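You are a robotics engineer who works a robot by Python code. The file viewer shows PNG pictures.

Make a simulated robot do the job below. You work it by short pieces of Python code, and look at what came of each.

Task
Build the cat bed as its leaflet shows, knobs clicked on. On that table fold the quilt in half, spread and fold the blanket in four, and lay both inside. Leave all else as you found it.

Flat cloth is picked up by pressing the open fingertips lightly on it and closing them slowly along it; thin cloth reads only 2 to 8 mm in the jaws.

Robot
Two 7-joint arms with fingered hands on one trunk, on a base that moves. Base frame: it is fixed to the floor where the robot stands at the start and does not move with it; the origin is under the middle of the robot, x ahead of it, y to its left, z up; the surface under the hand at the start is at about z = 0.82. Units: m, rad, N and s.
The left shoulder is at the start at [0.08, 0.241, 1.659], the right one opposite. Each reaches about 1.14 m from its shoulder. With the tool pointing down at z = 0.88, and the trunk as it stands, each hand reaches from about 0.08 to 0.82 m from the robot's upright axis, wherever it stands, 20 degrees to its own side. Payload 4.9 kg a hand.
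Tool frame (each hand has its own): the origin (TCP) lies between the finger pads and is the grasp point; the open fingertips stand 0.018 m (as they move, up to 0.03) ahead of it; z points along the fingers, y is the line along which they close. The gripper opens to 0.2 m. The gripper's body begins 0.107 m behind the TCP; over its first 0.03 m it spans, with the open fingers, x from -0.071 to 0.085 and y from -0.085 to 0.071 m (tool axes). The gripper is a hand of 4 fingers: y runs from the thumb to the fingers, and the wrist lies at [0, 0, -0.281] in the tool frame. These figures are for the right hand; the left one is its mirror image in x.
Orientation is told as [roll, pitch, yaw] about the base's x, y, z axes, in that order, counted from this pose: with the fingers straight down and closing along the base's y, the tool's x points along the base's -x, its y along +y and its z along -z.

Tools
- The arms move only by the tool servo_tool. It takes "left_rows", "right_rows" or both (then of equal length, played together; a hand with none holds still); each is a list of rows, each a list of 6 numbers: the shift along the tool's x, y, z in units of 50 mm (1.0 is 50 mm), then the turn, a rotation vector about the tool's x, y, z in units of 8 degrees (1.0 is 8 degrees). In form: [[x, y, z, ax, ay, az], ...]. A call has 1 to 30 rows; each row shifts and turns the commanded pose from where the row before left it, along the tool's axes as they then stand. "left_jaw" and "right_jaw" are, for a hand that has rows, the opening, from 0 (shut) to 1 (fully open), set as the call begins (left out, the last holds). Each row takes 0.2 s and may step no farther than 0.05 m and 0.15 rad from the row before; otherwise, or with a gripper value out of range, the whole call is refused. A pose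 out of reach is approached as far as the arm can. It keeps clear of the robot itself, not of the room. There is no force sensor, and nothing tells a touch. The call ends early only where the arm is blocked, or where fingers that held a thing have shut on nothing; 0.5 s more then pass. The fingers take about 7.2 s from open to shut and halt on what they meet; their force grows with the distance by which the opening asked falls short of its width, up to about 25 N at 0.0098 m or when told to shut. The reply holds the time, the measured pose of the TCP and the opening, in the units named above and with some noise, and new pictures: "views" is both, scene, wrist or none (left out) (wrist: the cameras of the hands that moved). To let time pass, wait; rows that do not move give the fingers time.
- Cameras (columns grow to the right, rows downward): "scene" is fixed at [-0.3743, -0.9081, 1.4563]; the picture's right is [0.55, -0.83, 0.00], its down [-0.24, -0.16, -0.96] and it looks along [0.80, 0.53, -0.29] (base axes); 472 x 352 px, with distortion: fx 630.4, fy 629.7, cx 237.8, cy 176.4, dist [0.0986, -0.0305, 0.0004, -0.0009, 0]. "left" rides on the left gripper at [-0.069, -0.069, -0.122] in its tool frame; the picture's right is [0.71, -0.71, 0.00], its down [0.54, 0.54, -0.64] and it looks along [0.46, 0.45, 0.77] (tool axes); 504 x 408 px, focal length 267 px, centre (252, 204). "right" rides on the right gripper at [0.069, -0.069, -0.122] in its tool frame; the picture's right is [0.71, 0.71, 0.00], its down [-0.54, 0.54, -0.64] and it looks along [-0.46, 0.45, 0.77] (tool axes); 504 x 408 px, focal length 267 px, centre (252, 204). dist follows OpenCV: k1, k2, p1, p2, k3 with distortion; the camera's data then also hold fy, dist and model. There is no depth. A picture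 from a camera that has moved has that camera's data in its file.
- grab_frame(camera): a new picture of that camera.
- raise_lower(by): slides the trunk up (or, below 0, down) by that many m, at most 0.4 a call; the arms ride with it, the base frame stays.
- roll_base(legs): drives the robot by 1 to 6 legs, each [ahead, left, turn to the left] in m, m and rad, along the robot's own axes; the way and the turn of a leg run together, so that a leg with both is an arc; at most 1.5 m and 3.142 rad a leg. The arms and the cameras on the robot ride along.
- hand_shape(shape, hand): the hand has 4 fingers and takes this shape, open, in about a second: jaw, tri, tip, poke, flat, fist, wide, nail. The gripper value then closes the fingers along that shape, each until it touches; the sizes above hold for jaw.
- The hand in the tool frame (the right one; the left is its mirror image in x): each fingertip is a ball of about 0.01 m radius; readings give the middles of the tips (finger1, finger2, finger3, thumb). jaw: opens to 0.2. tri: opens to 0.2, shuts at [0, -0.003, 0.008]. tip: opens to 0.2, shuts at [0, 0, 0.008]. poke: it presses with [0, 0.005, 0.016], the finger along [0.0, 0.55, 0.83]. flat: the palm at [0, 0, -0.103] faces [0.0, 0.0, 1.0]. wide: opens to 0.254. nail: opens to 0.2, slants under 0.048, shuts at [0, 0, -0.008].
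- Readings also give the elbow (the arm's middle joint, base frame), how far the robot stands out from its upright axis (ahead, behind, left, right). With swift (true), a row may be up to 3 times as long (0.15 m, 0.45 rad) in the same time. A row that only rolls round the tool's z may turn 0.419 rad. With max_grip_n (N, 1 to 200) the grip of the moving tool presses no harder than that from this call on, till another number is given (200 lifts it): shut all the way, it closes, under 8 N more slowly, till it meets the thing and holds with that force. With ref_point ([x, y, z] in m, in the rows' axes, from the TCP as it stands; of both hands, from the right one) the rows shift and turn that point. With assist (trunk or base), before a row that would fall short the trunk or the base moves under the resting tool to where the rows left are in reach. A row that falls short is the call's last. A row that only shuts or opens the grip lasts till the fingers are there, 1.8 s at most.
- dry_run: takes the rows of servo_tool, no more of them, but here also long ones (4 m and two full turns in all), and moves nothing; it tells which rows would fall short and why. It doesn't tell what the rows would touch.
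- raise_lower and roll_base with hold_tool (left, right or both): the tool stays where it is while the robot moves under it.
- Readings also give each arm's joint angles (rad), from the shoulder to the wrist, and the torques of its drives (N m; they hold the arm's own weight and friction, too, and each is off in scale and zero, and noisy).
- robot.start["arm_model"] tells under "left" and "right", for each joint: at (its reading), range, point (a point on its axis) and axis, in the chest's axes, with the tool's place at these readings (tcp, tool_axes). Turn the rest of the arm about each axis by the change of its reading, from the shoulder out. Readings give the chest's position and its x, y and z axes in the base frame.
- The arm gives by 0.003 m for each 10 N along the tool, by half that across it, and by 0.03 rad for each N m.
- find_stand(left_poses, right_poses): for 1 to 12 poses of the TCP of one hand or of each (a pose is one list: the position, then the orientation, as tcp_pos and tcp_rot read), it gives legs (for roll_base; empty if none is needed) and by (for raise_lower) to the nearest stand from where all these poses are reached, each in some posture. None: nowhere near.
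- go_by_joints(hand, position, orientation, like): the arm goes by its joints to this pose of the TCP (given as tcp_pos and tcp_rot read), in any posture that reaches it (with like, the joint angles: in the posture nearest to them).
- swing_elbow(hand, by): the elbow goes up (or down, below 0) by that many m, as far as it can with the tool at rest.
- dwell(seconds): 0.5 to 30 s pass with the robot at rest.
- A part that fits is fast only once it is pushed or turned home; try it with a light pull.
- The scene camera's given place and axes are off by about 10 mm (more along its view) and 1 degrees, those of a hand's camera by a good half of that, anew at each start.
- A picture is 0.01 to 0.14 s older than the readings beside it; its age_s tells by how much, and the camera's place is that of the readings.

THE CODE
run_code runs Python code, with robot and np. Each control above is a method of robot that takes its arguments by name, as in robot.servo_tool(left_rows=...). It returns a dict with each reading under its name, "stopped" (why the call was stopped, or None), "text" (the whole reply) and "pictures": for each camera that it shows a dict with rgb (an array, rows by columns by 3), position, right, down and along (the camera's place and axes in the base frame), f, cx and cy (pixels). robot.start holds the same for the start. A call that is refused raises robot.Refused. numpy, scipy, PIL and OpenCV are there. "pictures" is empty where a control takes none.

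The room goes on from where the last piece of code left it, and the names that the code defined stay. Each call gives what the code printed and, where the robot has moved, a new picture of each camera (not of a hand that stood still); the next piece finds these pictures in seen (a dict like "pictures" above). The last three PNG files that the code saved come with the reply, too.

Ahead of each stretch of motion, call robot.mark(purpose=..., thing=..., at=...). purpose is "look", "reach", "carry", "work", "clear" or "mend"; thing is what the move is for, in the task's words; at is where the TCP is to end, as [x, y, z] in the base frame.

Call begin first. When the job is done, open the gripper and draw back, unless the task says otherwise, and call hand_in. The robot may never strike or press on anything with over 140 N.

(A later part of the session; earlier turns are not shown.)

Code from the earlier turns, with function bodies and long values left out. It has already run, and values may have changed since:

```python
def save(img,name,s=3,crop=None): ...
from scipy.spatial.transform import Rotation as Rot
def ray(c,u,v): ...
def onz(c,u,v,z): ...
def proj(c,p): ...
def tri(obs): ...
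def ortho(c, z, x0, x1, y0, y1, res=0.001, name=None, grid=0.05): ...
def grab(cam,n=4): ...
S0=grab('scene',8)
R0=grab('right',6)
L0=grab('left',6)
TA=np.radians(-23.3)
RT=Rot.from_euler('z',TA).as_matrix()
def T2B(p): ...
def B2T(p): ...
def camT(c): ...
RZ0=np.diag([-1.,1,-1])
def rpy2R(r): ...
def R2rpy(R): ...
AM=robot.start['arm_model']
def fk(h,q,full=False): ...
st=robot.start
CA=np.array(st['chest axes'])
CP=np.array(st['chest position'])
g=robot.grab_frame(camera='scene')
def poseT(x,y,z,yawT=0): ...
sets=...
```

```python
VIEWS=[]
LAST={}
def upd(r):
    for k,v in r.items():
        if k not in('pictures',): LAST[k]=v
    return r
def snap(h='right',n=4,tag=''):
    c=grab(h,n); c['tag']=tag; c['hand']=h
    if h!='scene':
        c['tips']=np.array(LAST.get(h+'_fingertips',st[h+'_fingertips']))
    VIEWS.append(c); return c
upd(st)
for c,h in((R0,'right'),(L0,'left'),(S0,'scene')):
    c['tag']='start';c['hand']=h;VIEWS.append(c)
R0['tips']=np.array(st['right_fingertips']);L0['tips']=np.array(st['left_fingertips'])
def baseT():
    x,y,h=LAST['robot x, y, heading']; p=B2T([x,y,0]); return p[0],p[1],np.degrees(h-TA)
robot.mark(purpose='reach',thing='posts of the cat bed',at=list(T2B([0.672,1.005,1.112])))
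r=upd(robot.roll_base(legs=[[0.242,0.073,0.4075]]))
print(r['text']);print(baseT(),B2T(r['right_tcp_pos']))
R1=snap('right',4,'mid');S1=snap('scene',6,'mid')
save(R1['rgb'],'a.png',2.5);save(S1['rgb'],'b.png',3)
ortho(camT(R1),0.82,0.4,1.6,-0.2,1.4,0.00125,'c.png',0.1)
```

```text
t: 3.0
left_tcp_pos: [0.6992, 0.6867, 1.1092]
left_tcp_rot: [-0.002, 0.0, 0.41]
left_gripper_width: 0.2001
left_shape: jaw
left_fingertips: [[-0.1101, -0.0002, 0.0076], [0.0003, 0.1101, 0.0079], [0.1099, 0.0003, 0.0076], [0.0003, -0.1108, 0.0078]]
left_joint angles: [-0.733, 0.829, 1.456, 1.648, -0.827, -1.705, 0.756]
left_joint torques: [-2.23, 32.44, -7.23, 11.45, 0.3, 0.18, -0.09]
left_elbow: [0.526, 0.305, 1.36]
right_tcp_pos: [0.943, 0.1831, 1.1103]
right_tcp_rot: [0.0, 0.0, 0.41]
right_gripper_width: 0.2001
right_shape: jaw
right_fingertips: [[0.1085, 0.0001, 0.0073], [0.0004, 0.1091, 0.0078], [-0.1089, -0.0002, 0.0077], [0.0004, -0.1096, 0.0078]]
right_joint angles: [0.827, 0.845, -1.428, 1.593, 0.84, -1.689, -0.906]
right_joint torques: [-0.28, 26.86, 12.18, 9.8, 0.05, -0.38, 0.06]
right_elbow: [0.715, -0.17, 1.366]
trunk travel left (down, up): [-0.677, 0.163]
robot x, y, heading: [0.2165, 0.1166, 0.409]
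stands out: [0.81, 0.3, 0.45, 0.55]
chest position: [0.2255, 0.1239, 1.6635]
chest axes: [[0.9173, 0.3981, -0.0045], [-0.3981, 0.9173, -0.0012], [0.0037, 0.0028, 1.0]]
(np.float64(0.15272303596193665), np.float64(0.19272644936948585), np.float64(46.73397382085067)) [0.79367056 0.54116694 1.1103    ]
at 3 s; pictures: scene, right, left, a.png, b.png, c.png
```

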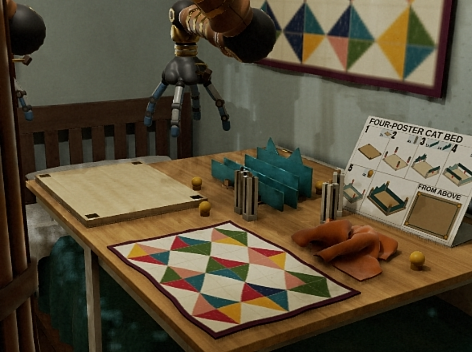

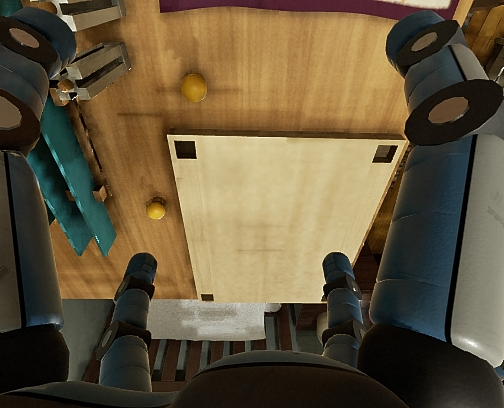

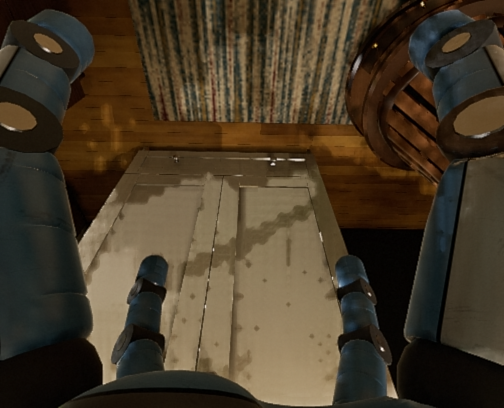

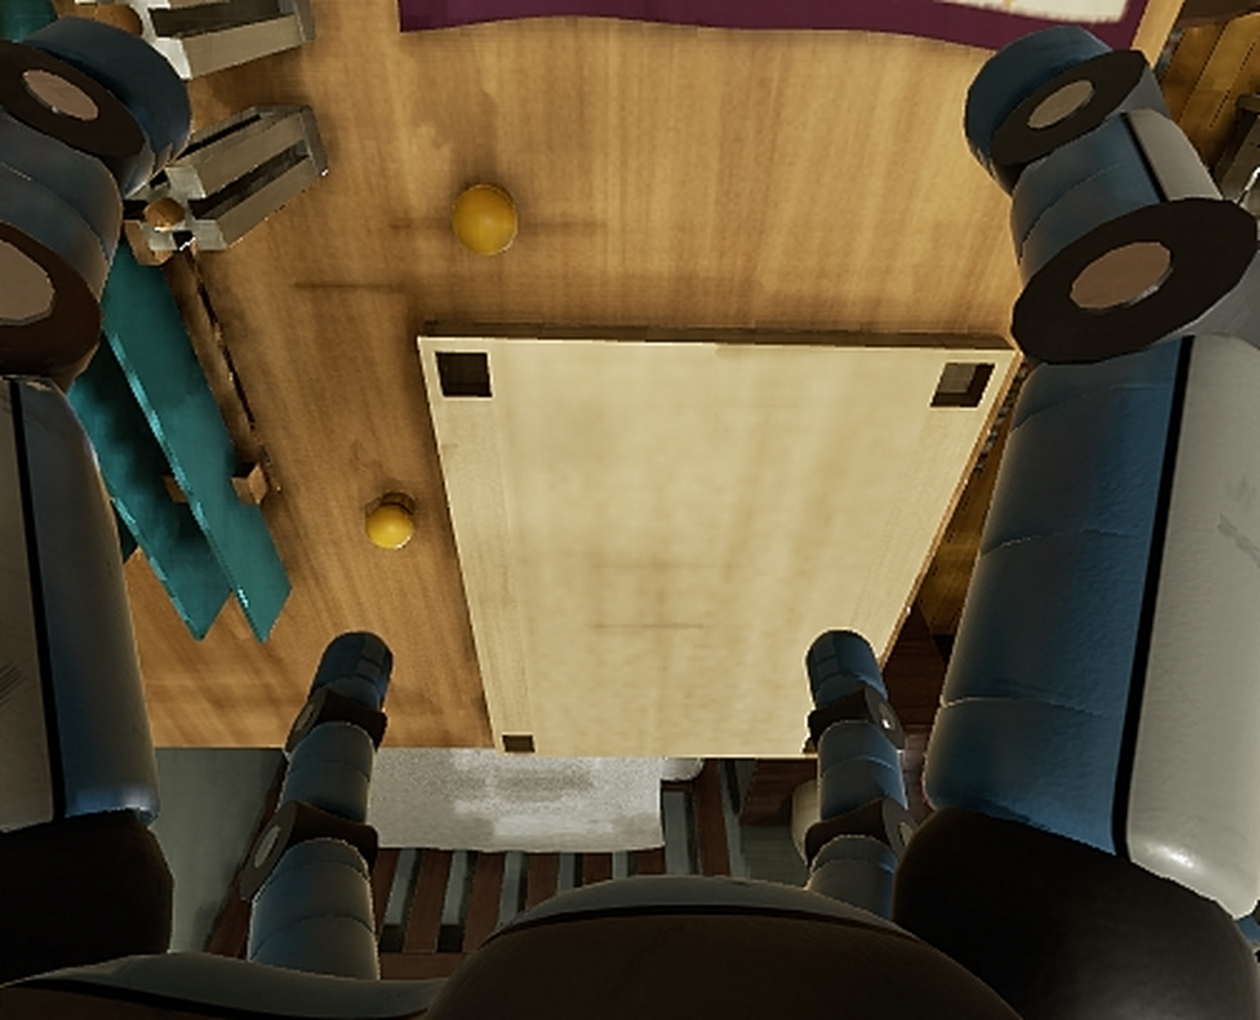

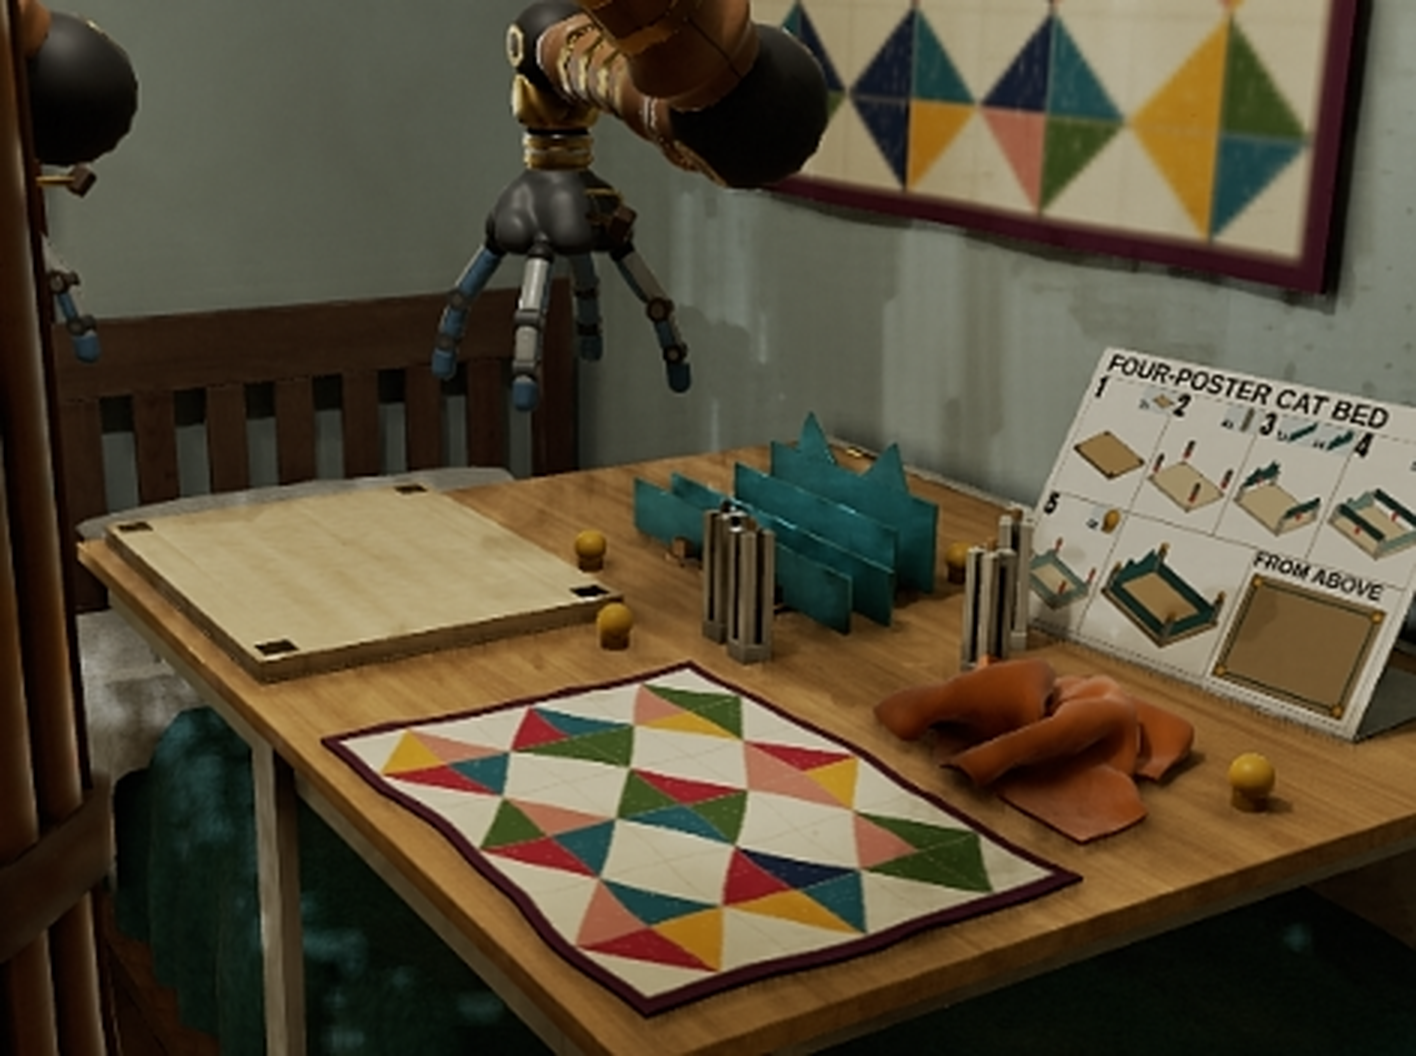

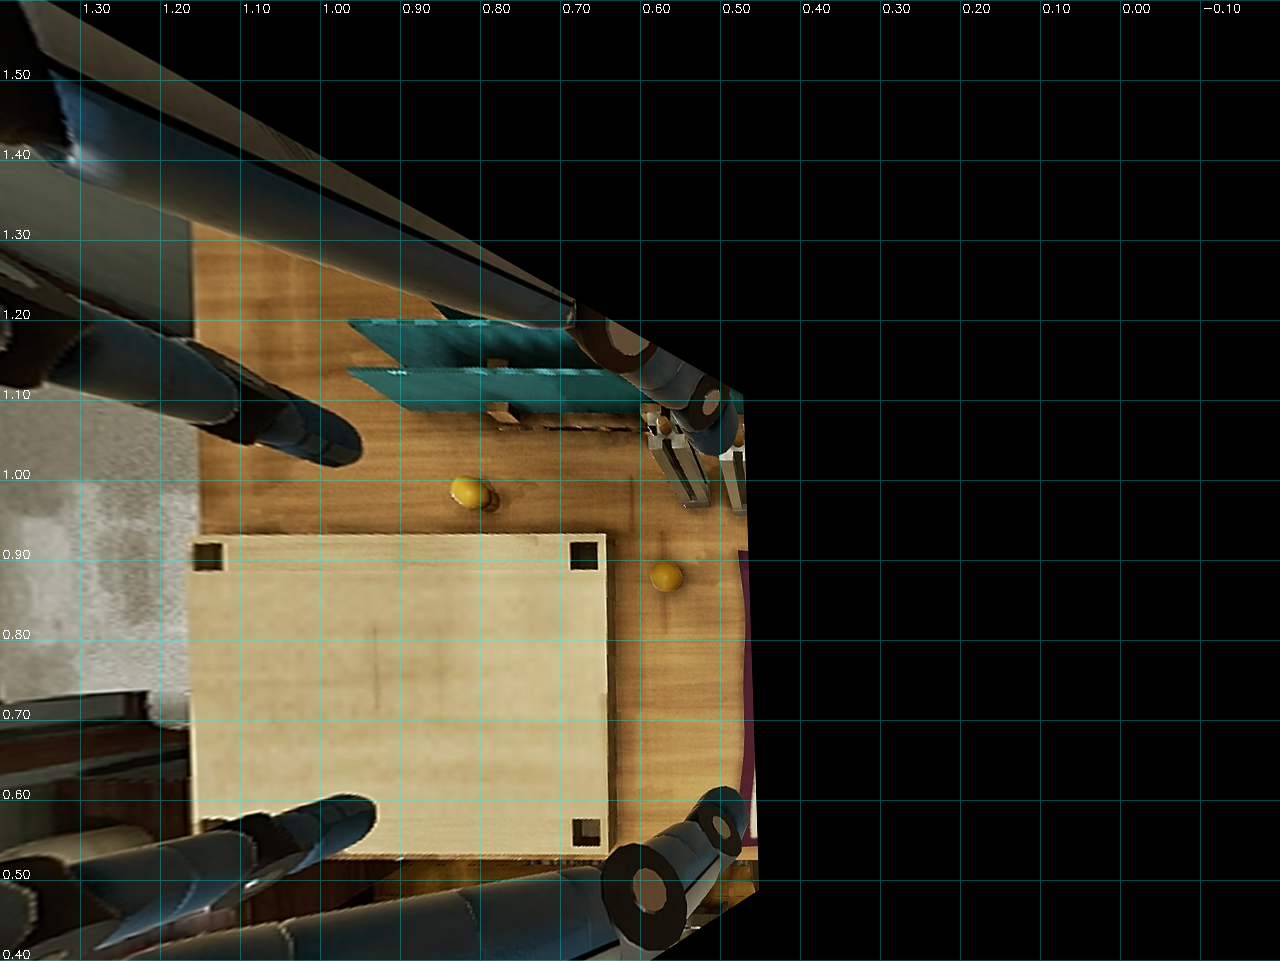

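```python
def arc_to(XT,YT,hT):
    x,y,h=LAST['robot x, y, heading']; g=T2B([XT,YT,0]); th=np.radians(hT)+TA-h
    d=np.array([g[0]-x,g[1]-y]); a=-(h+th/2)
    d=np.array([[np.cos(a),-np.sin(a)],[np.sin(a),np.cos(a)]])@d
    if abs(th)>1e-4: d*= (th/2)/np.sin(th/2)
    return [float(d[0]),float(d[1]),float(th)]
leg=arc_to(0.22,0.44,70);print(leg)
r=upd(robot.roll_base(legs=[leg]))
print(r['text']);print(baseT(),B2T(r['right_tcp_pos']))
R2=snap('right',4,'stand');S2=snap('scene',4,'stand');L2=snap('left',2,'stand')
save(R2['rgb'],'a.png',2.5);save(S2['rgb'],'b.png',2)
```

```text
[0.2475171073749796, 0.07290778448385639, 0.40606876068135184]
t: 6.0
left_tcp_pos: [0.5985, 1.0273, 1.11]
left_tcp_rot: [0.0, 0.0, 0.813]
left_gripper_width: 0.2001
left_shape: jaw
left_fingertips: [[-0.1101, -0.0002, 0.0076], [0.0003, 0.1101, 0.0079], [0.1099, 0.0003, 0.0076], [0.0003, -0.1108, 0.0078]]
left_joint angles: [-0.737, 0.827, 1.459, 1.655, -0.826, -1.707, 0.752]
left_joint torques: [-2.6, 32.4, -7.2, 11.59, 0.35, 0.15, -0.11]
left_elbow: [0.587, 0.609, 1.36]
right_tcp_pos: [1.0204, 0.6599, 1.1103]
right_tcp_rot: [0.002, 0.0, 0.813]
right_gripper_width: 0.2001
right_shape: jaw
right_fingertips: [[0.1085, 0.0001, 0.0073], [0.0004, 0.1091, 0.0078], [-0.1089, -0.0002, 0.0077], [0.0004, -0.1096, 0.0078]]
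right_joint angles: [0.829, 0.843, -1.429, 1.6, 0.84, -1.691, -0.902]
right_joint torques: [-0.13, 25.84, 11.08, 8.87, 0.18, -0.31, -0.17]
right_elbow: [0.947, 0.246, 1.366]
trunk travel left (down, up): [-0.677, 0.163]
robot x, y, heading: [0.3787, 0.319, 0.817]
stands out: [0.81, 0.3, 0.45, 0.56]
chest position: [0.3859, 0.3244, 1.6638]
chest axes: [[0.6878, 0.7259, -0.0054], [-0.7259, 0.6878, 0.0007], [0.0042, 0.0035, 1.0]]
(np.float64(0.22163662929704125), np.float64(0.4427774774690396), np.float64(70.11065186218826)) [0.67616221 1.0096974  1.1103    ]
at 6 s; pictures: scene, right, left, a.png, b.png
```

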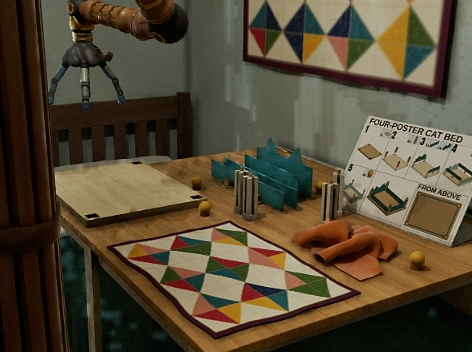

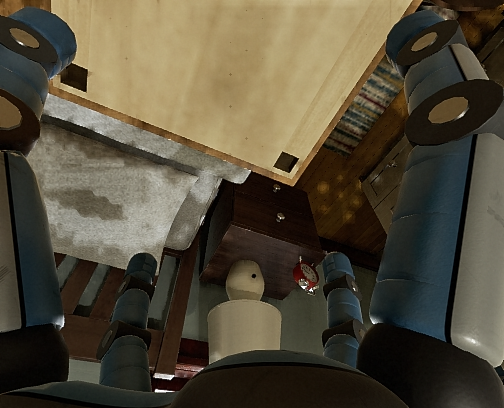

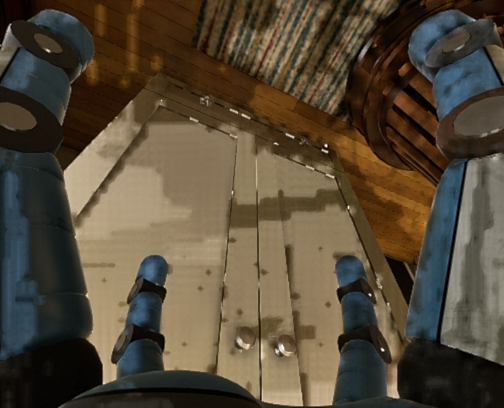

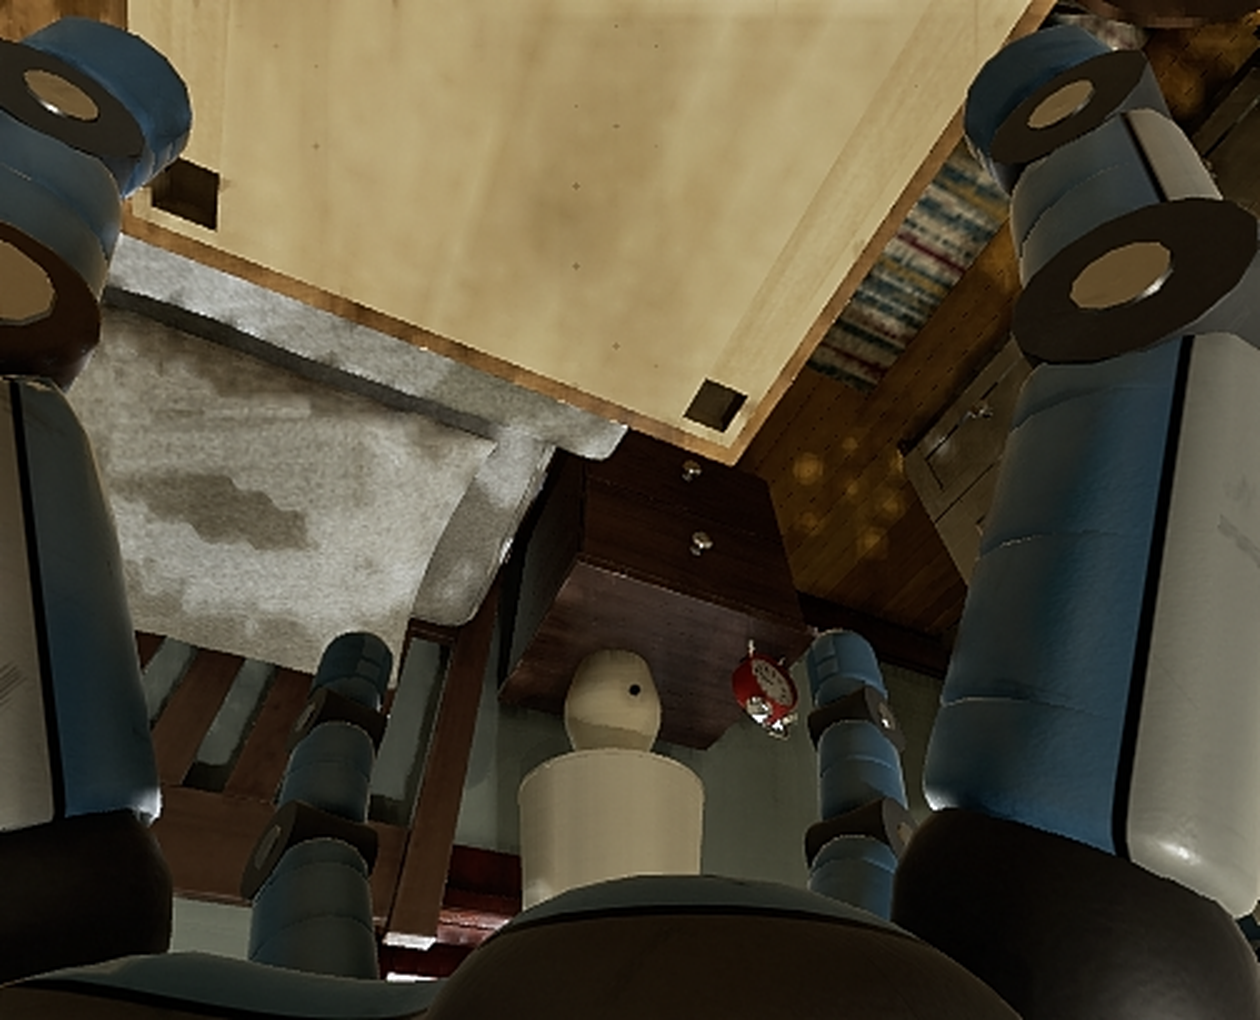

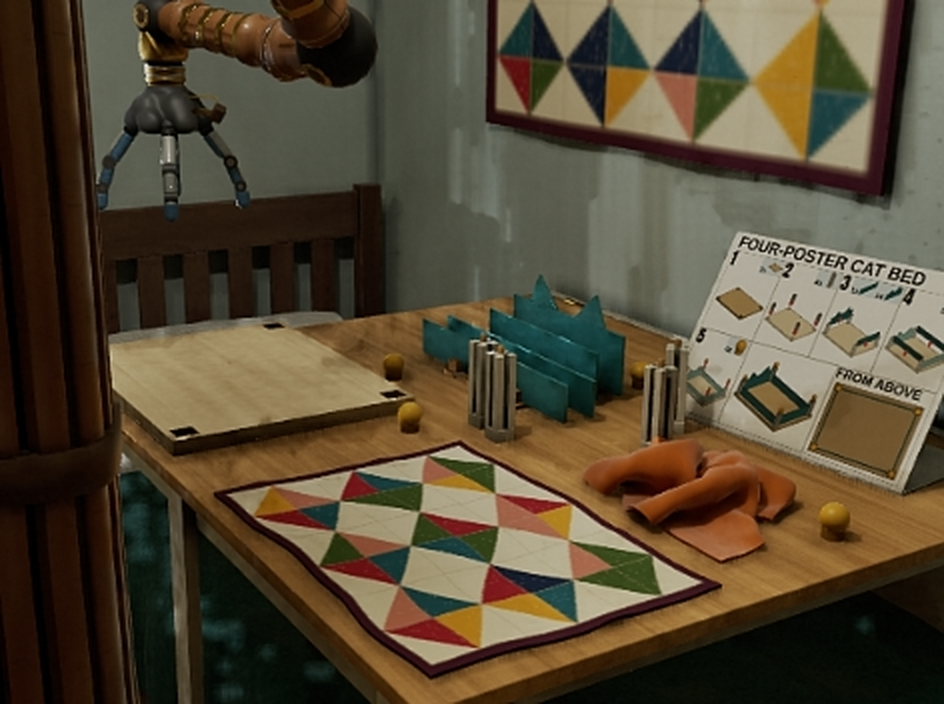

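```python
g=robot.grab_frame(camera='right');print(g.keys())
cs=[robot.grab_frame(camera='right')['pictures']['right'] for i in range(6)]
for c in cs: print(c['position'],c['right'],c['along'],c['age_s'])
print(np.std([c['rgb'].astype(float) for c in cs],0).mean())
save(R1['rgb'],'a.png',10,(30,0,150,120))
ortho(camT(R1),0.845,0.5,0.96,0.6,1.18,0.0005,'b.png',0.05)
ortho(camT(R2),0.845,0.5,0.96,0.6,1.18,0.0005,'c.png',0.05)
```

```text
dict_keys(['stopped', 'text', 'taken', 'pictures'])
[1.024  0.5618 1.2321] [-9.996e-01 -2.830e-02  4.000e-04] [-0.0185  0.644  -0.7648] 0.021
[1.024  0.5618 1.2321] [-9.996e-01 -2.830e-02  4.000e-04] [-0.0185  0.644  -0.7648] 0.021
[1.024  0.5618 1.2321] [-9.996e-01 -2.830e-02  4.000e-04] [-0.0185  0.644  -0.7648] 0.021
[1.024  0.5618 1.2321] [-9.996e-01 -2.830e-02  4.000e-04] [-0.0185  0.644  -0.7648] 0.021
[1.024  0.5618 1.2321] [-9.996e-01 -2.830e-02  4.000e-04] [-0.0185  0.644  -0.7648] 0.021
[1.024  0.5618 1.2321] [-9.996e-01 -2.830e-02  4.000e-04] [-0.0185  0.644  -0.7648] 0.021
3.7463131056759567
at 6 s; pictures: a.png, b.png, c.png
```

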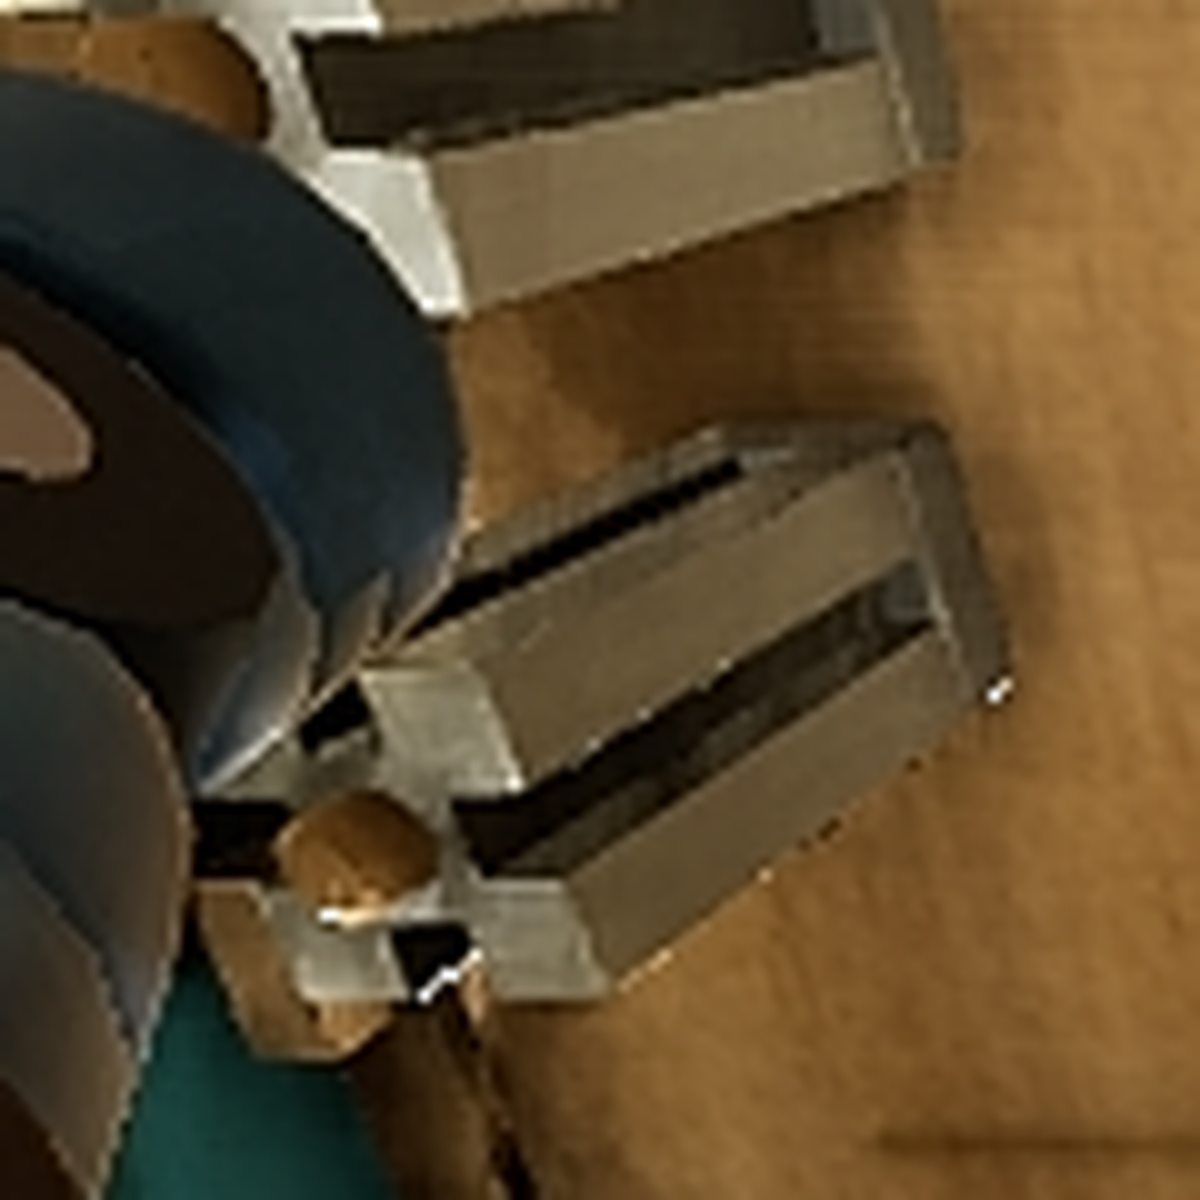

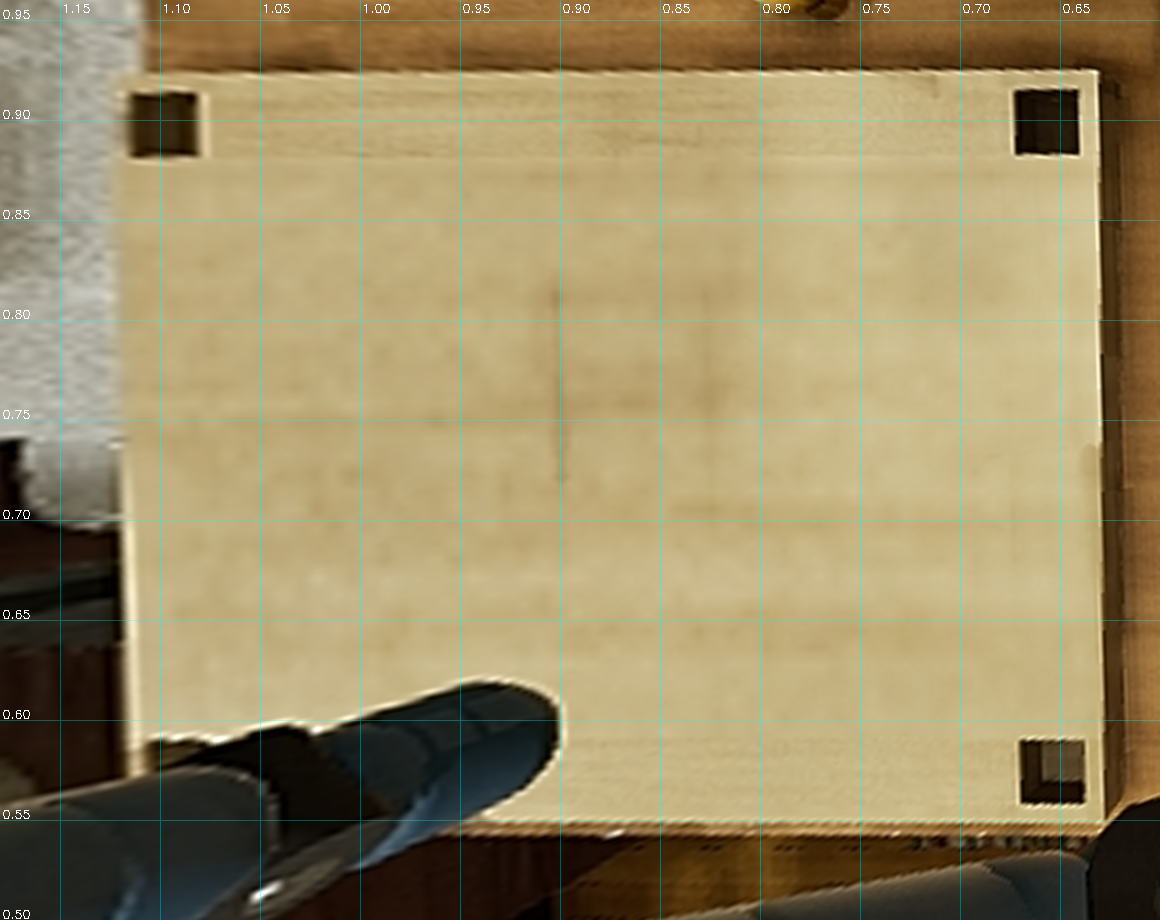

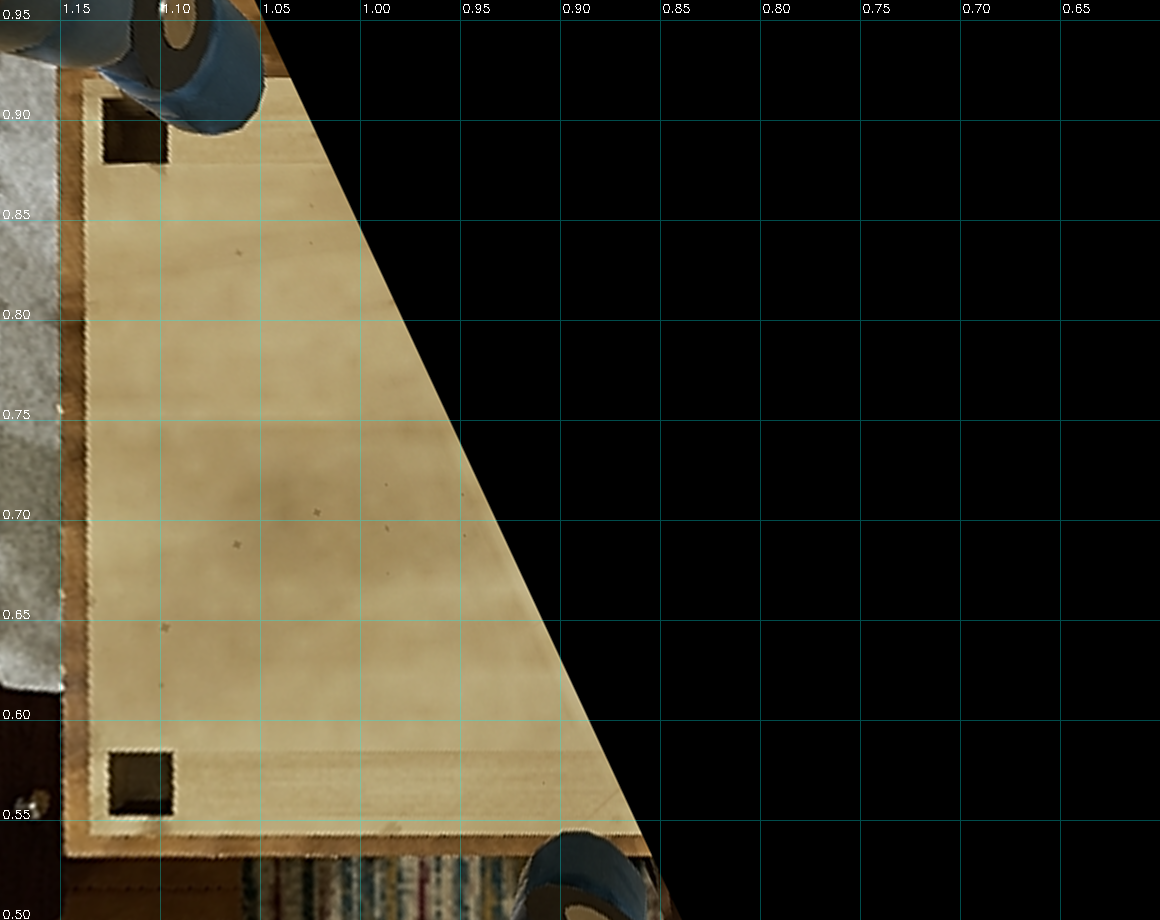

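```python
from scipy.spatial.transform import Slerp
from scipy.optimize import least_squares
# nominal camera mounts (camera axes as columns in the tool frame), from the readings
def camR(c):
    M=np.array([c['right'],c['down'],c['along']]).T; U,_,Vt=np.linalg.svd(M); return U@Vt
el=np.arctan2(0.6451+0.641+0.644+0.644,0.7641+0.7676+0.7648+0.7648)
print(np.degrees(el))
def mount(h,el):
    s=1 if h=='right' else -1; q=np.sqrt(.5)
    al=np.array([-s*q*np.sin(el),q*np.sin(el),np.cos(el)]); ri=np.array([q,s*q,0]); return np.array([ri,np.cross(al,ri),al]).T
for c,h,p,rr in((R0,'right',st['right_tcp_pos'],st['right_tcp_rot']),(R1,'right',[0.943,0.1831,1.1103],[0,0,.41]),(R2,'right',LAST['right_tcp_pos'],LAST['right_tcp_rot']),(L0,'left',st['left_tcp_pos'],st['left_tcp_rot']),(L2,'left',LAST['left_tcp_pos'],LAST['left_tcp_rot'])):
    Rt=rpy2R(rr); print(h,(Rt.T@(c['position']-np.array(p))).round(4),(Rt.T@c['along']).round(4),(Rt.T@c['right']).round(4))
```

```text
40.05886578512167
right [ 0.0682 -0.0695 -0.1222] [-0.4556  0.4537  0.7659] [0.7064 0.7078 0.0008]
right [ 0.0685 -0.0698 -0.122 ] [-0.4544  0.4547  0.766 ] [7.076e-01 7.066e-01 3.000e-04]
right [ 0.0688 -0.0698 -0.1219] [-0.4551  0.4545  0.7657] [0.7076 0.7066 0.001 ]
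left [-0.0688 -0.0689 -0.1217] [0.4555 0.454  0.7658] [ 7.065e-01 -7.077e-01 -6.000e-04]
left [-0.0684 -0.0687 -0.1217] [0.4538 0.4545 0.7665] [ 0.707  -0.7072  0.0008]
at 6 s; pictures: none, as the robot has not moved
```

```python
MR={h:mount(h,np.radians(40)) for h in('left','right')}
MP={'right':np.array([0.0689,-0.0689,-0.122]),'left':np.array([-0.0689,-0.0689,-0.122])}
def tool_from_cam(c,h):
    Rt=camR(c)@MR[h].T; return np.array(c['position'])-Rt@MP[h],Rt
def cur(h):
    "measured tool pose in the table frame"
    c=robot.grab_frame(camera=h)['pictures'][h]; p,R=tool_from_cam(c,h); return B2T(p),RT.T@R
def ori(yaw=0,pitch=0,roll=0): return rpy2R(np.radians([roll,pitch,yaw]))
def show(h):
    p,R=cur(h); print(h,'T',p.round(4),'rpy',np.degrees(R2rpy(R)).round(2),'w',LAST.get(h+'_gripper_width'),'q',LAST.get(h+'_joint angles'),'elb',B2T(LAST[h+'_elbow']).round(2)); return p,R
def dense(way,rad=0.04,n=40):
    "way: list of (p,R); corners rounded"
    P=[np.array(w[0],float) for w in way]; Rs=Rot.from_matrix(np.array([w[1] for w in way])); sl=Slerp(np.arange(len(way)),Rs)
    L=[max(np.linalg.norm(P[i+1]-P[i]),1e-6) for i in range(len(P)-1)]
    def lin(s):
        i=min(int(s),len(P)-2); return P[i]+(P[i+1]-P[i])*(s-i)
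    ss=np.linspace(0,len(P)-1,n*(len(P)-1)+1); pts=np.array([lin(s) for s in ss])
    for k in range(1,len(P)-1):
        a=min(rad/L[k-1],0.5); b=min(rad/L[k],0.5); A=lin(k-a);B=lin(k+b)
        for j,s in enumerate(ss):
            if k-a<s<k+b:
                t=(s-(k-a))/a*.5 if s<k else .5+(s-k)/b*.5
                pts[j]=(1-t)**2*A+2*t*(1-t)*P[k]+t*t*B
    return pts,sl(ss),ss
def cost(d,v,w):
    pts,Rs,ss=d
    dp=np.linalg.norm(np.diff(pts,axis=0),axis=1); dr=(Rs[:-1].inv()*Rs[1:]).magnitude()
    return np.maximum(dp/v,dr/w)
def timing(cum,n=None,ease=True):
    tot=cum[-1]
    def prof(n):
        wt=np.ones(n)
        if ease and n>=3: wt[0]=wt[-1]=0.5
        if ease and n>=6: wt[0]=wt[-1]=0.35; wt[1]=wt[-2]=0.75
        return wt
    m=1
    while prof(m).sum()<tot: m+=1
    m=max(m,n or 0); wt=prof(m); return np.concatenate([[0],np.cumsum(wt)])/wt.sum()*tot
def sample(d,cum,ts):
    pts,Rs,ss=d; idx=np.interp(ts,cum+np.arange(len(cum))*1e-9,np.arange(len(cum))); idx[-1]=len(cum)-1; idx[0]=0
    sl=Slerp(np.arange(len(cum)),Rs)
    return np.stack([np.interp(idx,np.arange(len(cum)),pts[:,k]) for k in range(3)],1),sl(idx).as_matrix()
def torows(ps,Rs):
    return [list(map(float,np.r_[Rs[i].T@(ps[i+1]-ps[i])/0.05,Rot.from_matrix(Rs[i].T@Rs[i+1]).as_rotvec()/np.radians(8)])) for i in range(len(ps)-1)]
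CMD={}
def plan(ways,v=0.045,w=0.135,n=None,rad=0.04,start=None):
    D={}
    for h,way in ways.items():
        p0,R0_=(start or {}).get(h) or cur(h); full=[(p0,R0_)]
        for x in way: full.append((np.array(x[0],float),x[1] if x[1] is not None else full[-1][1]))
        D[h]=dense(full,rad)
    same=len(set(len(d[0]) for d in D.values()))==1
    out={}
    if same:
        cum=np.concatenate([[0],np.cumsum(np.max([cost(d,v,w) for d in D.values()],0)+1e-7)]); ts=timing(cum,n)
        for h,d in D.items(): out[h]=sample(d,cum,ts)
    else:
        cums={h:np.concatenate([[0],np.cumsum(cost(d,v,w)+1e-7)]) for h,d in D.items()}
        m=max(len(timing(c,n))-1 for c in cums.values())
        for h,d in D.items(): out[h]=sample(d,cums[h],timing(cums[h],m))
    return out
def move(right=None,left=None,rj=None,lj=None,v=0.045,w=0.135,n=None,rad=0.04,dry=False,start=None,hold=0,quiet=False,**kw):
    ways={h:x for h,x in(('right',right),('left',left)) if x is not None}
    pl=plan(ways,v,w,n,rad,start); rows={h:torows(*pl[h])+[[0.]*6]*hold for h in pl}
    N=len(next(iter(rows.values())))
    if dry:
        r=robot.dry_run(**{h+'_rows':rows[h][:30] for h in rows}) if N<=30 else robot.dry_run(**{h+'_rows':torows(pl[h][0][np.linspace(0,len(pl[h][0])-1,30).round().astype(int)],pl[h][1][np.linspace(0,len(pl[h][0])-1,30).round().astype(int)]) for h in rows})
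        print(N,'rows:',r['text']); return r
    for k in range(0,N,30):
        a={h+'_rows':rows[h][k:k+30] for h in rows}
        if k==0:
            if rj is not None: a['right_jaw']=float(rj/0.2)
            if lj is not None: a['left_jaw']=float(lj/0.2)
        r=upd(robot.servo_tool(**a,**kw))
        if r['stopped']: print('STOPPED',r['stopped']); break
    for h in pl:
        CMD[h]=(pl[h][0][-1],pl[h][1][-1])
        if not quiet:
            p,R=show(h); print('   rows',N,'err mm',((p-CMD[h][0])*1000).round(1),'deg',np.degrees(Rot.from_matrix(R@CMD[h][1].T).as_rotvec()).round(2),'t',LAST['t'])
    return r
def mark(purpose,thing,atT): robot.mark(purpose=purpose,thing=thing,at=[float(x) for x in T2B(atT)])
show('right')
move(right=[([0.78,0.83,1.09],ori(25)),([0.98,0.53,1.04],ori(0))],dry=True)
mark('reach','post',[0.98,0.53,0.94])
r=move(right=[([0.78,0.83,1.085],ori(25))])
R3=snap('right',4,'way1')
save(R3['rgb'],'a.png',2.5)
print(r['text'])
```

```text
right T [0.6771 1.0096 1.1103] rpy [ 9.000e-02 -6.000e-02  6.992e+01] w 0.2001 q [0.829, 0.843, -1.429, 1.6, 0.84, -1.691, -0.902] elb [0.77 0.6  1.37]
16 rows: every row is in reach
right fingertips at the last pose, as now bent (base frame): [[1.007, 0.142, 1.032], [1.15, 0.199, 1.033], [1.207, 0.056, 1.033], [1.063, -0.002, 1.032]]
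right T [0.7789 0.8275 1.0858] rpy [ 0.11  0.19 25.01] w 0.2001 q [1.445, 0.602, -1.566, 1.887, 0.628, -1.829, -0.483] elb [0.73 0.42 1.29]
   rows 8 err mm [-1.1 -2.5  0.8] deg [0.02 0.22 0.01] t 8.6
t: 8.6
left_tcp_pos: [0.5983, 1.026, 1.1107]
left_tcp_rot: [0.0, -0.002, 0.813]
left_gripper_width: 0.2001
left_shape: jaw
left_fingertips: [[-0.1101, -0.0002, 0.0076], [0.0003, 0.1101, 0.0079], [0.1099, 0.0003, 0.0076], [0.0003, -0.1108, 0.0078]]
left_joint angles: [-0.735, 0.827, 1.457, 1.651, -0.826, -1.705, 0.752]
left_joint torques: [-1.63, 32.78, -7.64, 10.62, 0.15, 0.35, 0.03]
left_elbow: [0.587, 0.609, 1.359]
right_tcp_pos: [1.042, 0.4526, 1.0857]
right_tcp_rot: [0.002, 0.003, 0.03]
right_gripper_width: 0.2001
right_shape: jaw
right_fingertips: [[0.1085, 0.0001, 0.0073], [0.0004, 0.1091, 0.0078], [-0.1089, -0.0002, 0.0077], [0.0004, -0.1096, 0.0078]]
right_joint angles: [1.445, 0.602, -1.566, 1.887, 0.628, -1.829, -0.483]
right_joint torques: [0.07, 18.23, 9.04, 10.25, 0.2, -0.14, -0.1]
right_elbow: [0.837, 0.094, 1.29]
right joints allow a turn about the tool's z of: [3.84, -2.967]
trunk travel left (down, up): [-0.677, 0.163]
robot x, y, heading: [0.3787, 0.319, 0.817]
stands out: [0.78, 0.3, 0.45, 0.58]
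chest position: [0.385, 0.3216, 1.6634]
chest axes: [[0.6881, 0.7256, -0.0039], [-0.7256, 0.6881, 0.0015], [0.0037, 0.0018, 1.0]]
at 9 s; pictures: scene, right, a.png
```

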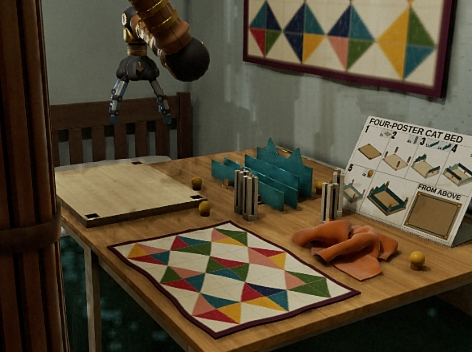

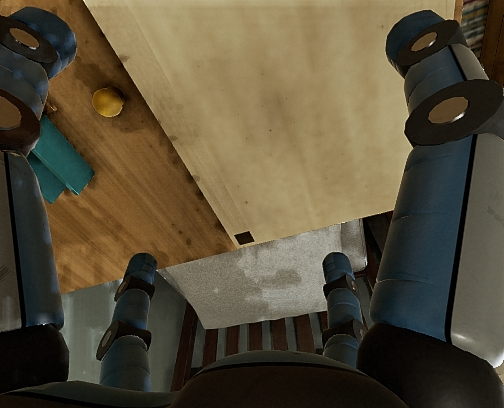

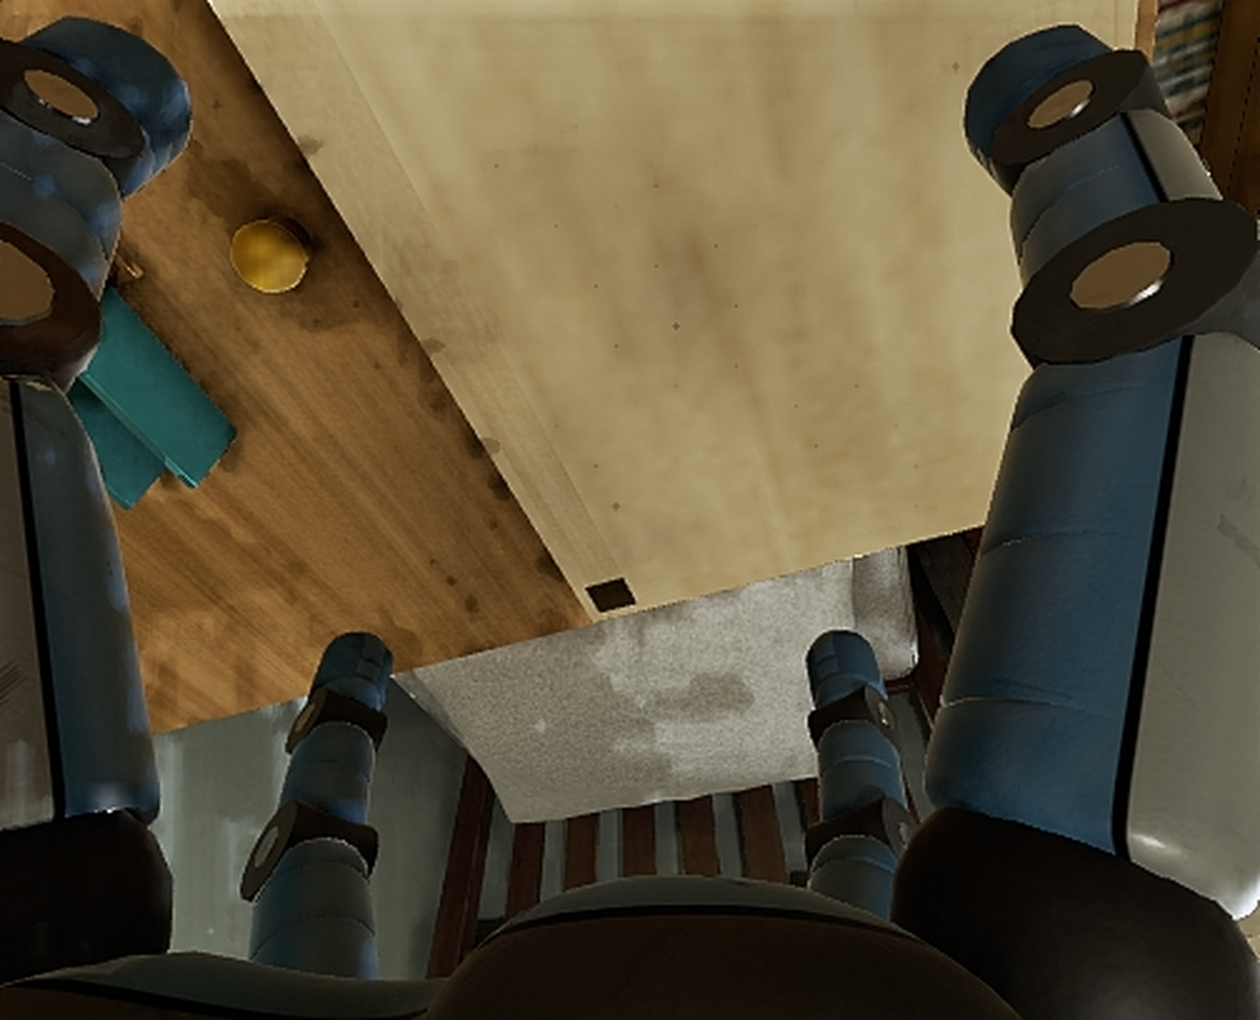

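```python
r=move(right=[([0.895,0.62,1.06],ori(3))],rj=0.15)
R4=snap('right',4,'way2')
save(R4['rgb'],'a.png',2.5)
print(LAST['right_fingertips'],LAST['right_tcp_pos'],LAST['right_tcp_rot'],tool_from_cam(R4,'right')[0])
```

```text
right T [0.8949 0.6199 1.0605] rpy [ 0.05 -0.34  3.03] w 0.1494 q [1.819, 1.213, -2.086, 1.946, 1.016, -1.262, -0.094] elb [0.84 0.23 1.48]
   rows 8 err mm [-0.1 -0.1  0.5] deg [ 0.07 -0.34  0.03] t 10.7
[[0.0838, 0.0003, 0.0094], [-0.0007, 0.0839, 0.0083], [-0.083, 0.0002, 0.0087], [-0.0006, -0.085, 0.0086]] [1.0663, 0.2161, 1.0604] [0.0, -0.005, -0.354] [1.0671168  0.21542533 1.06047484]
at 11 s; pictures: scene, right, a.png
```

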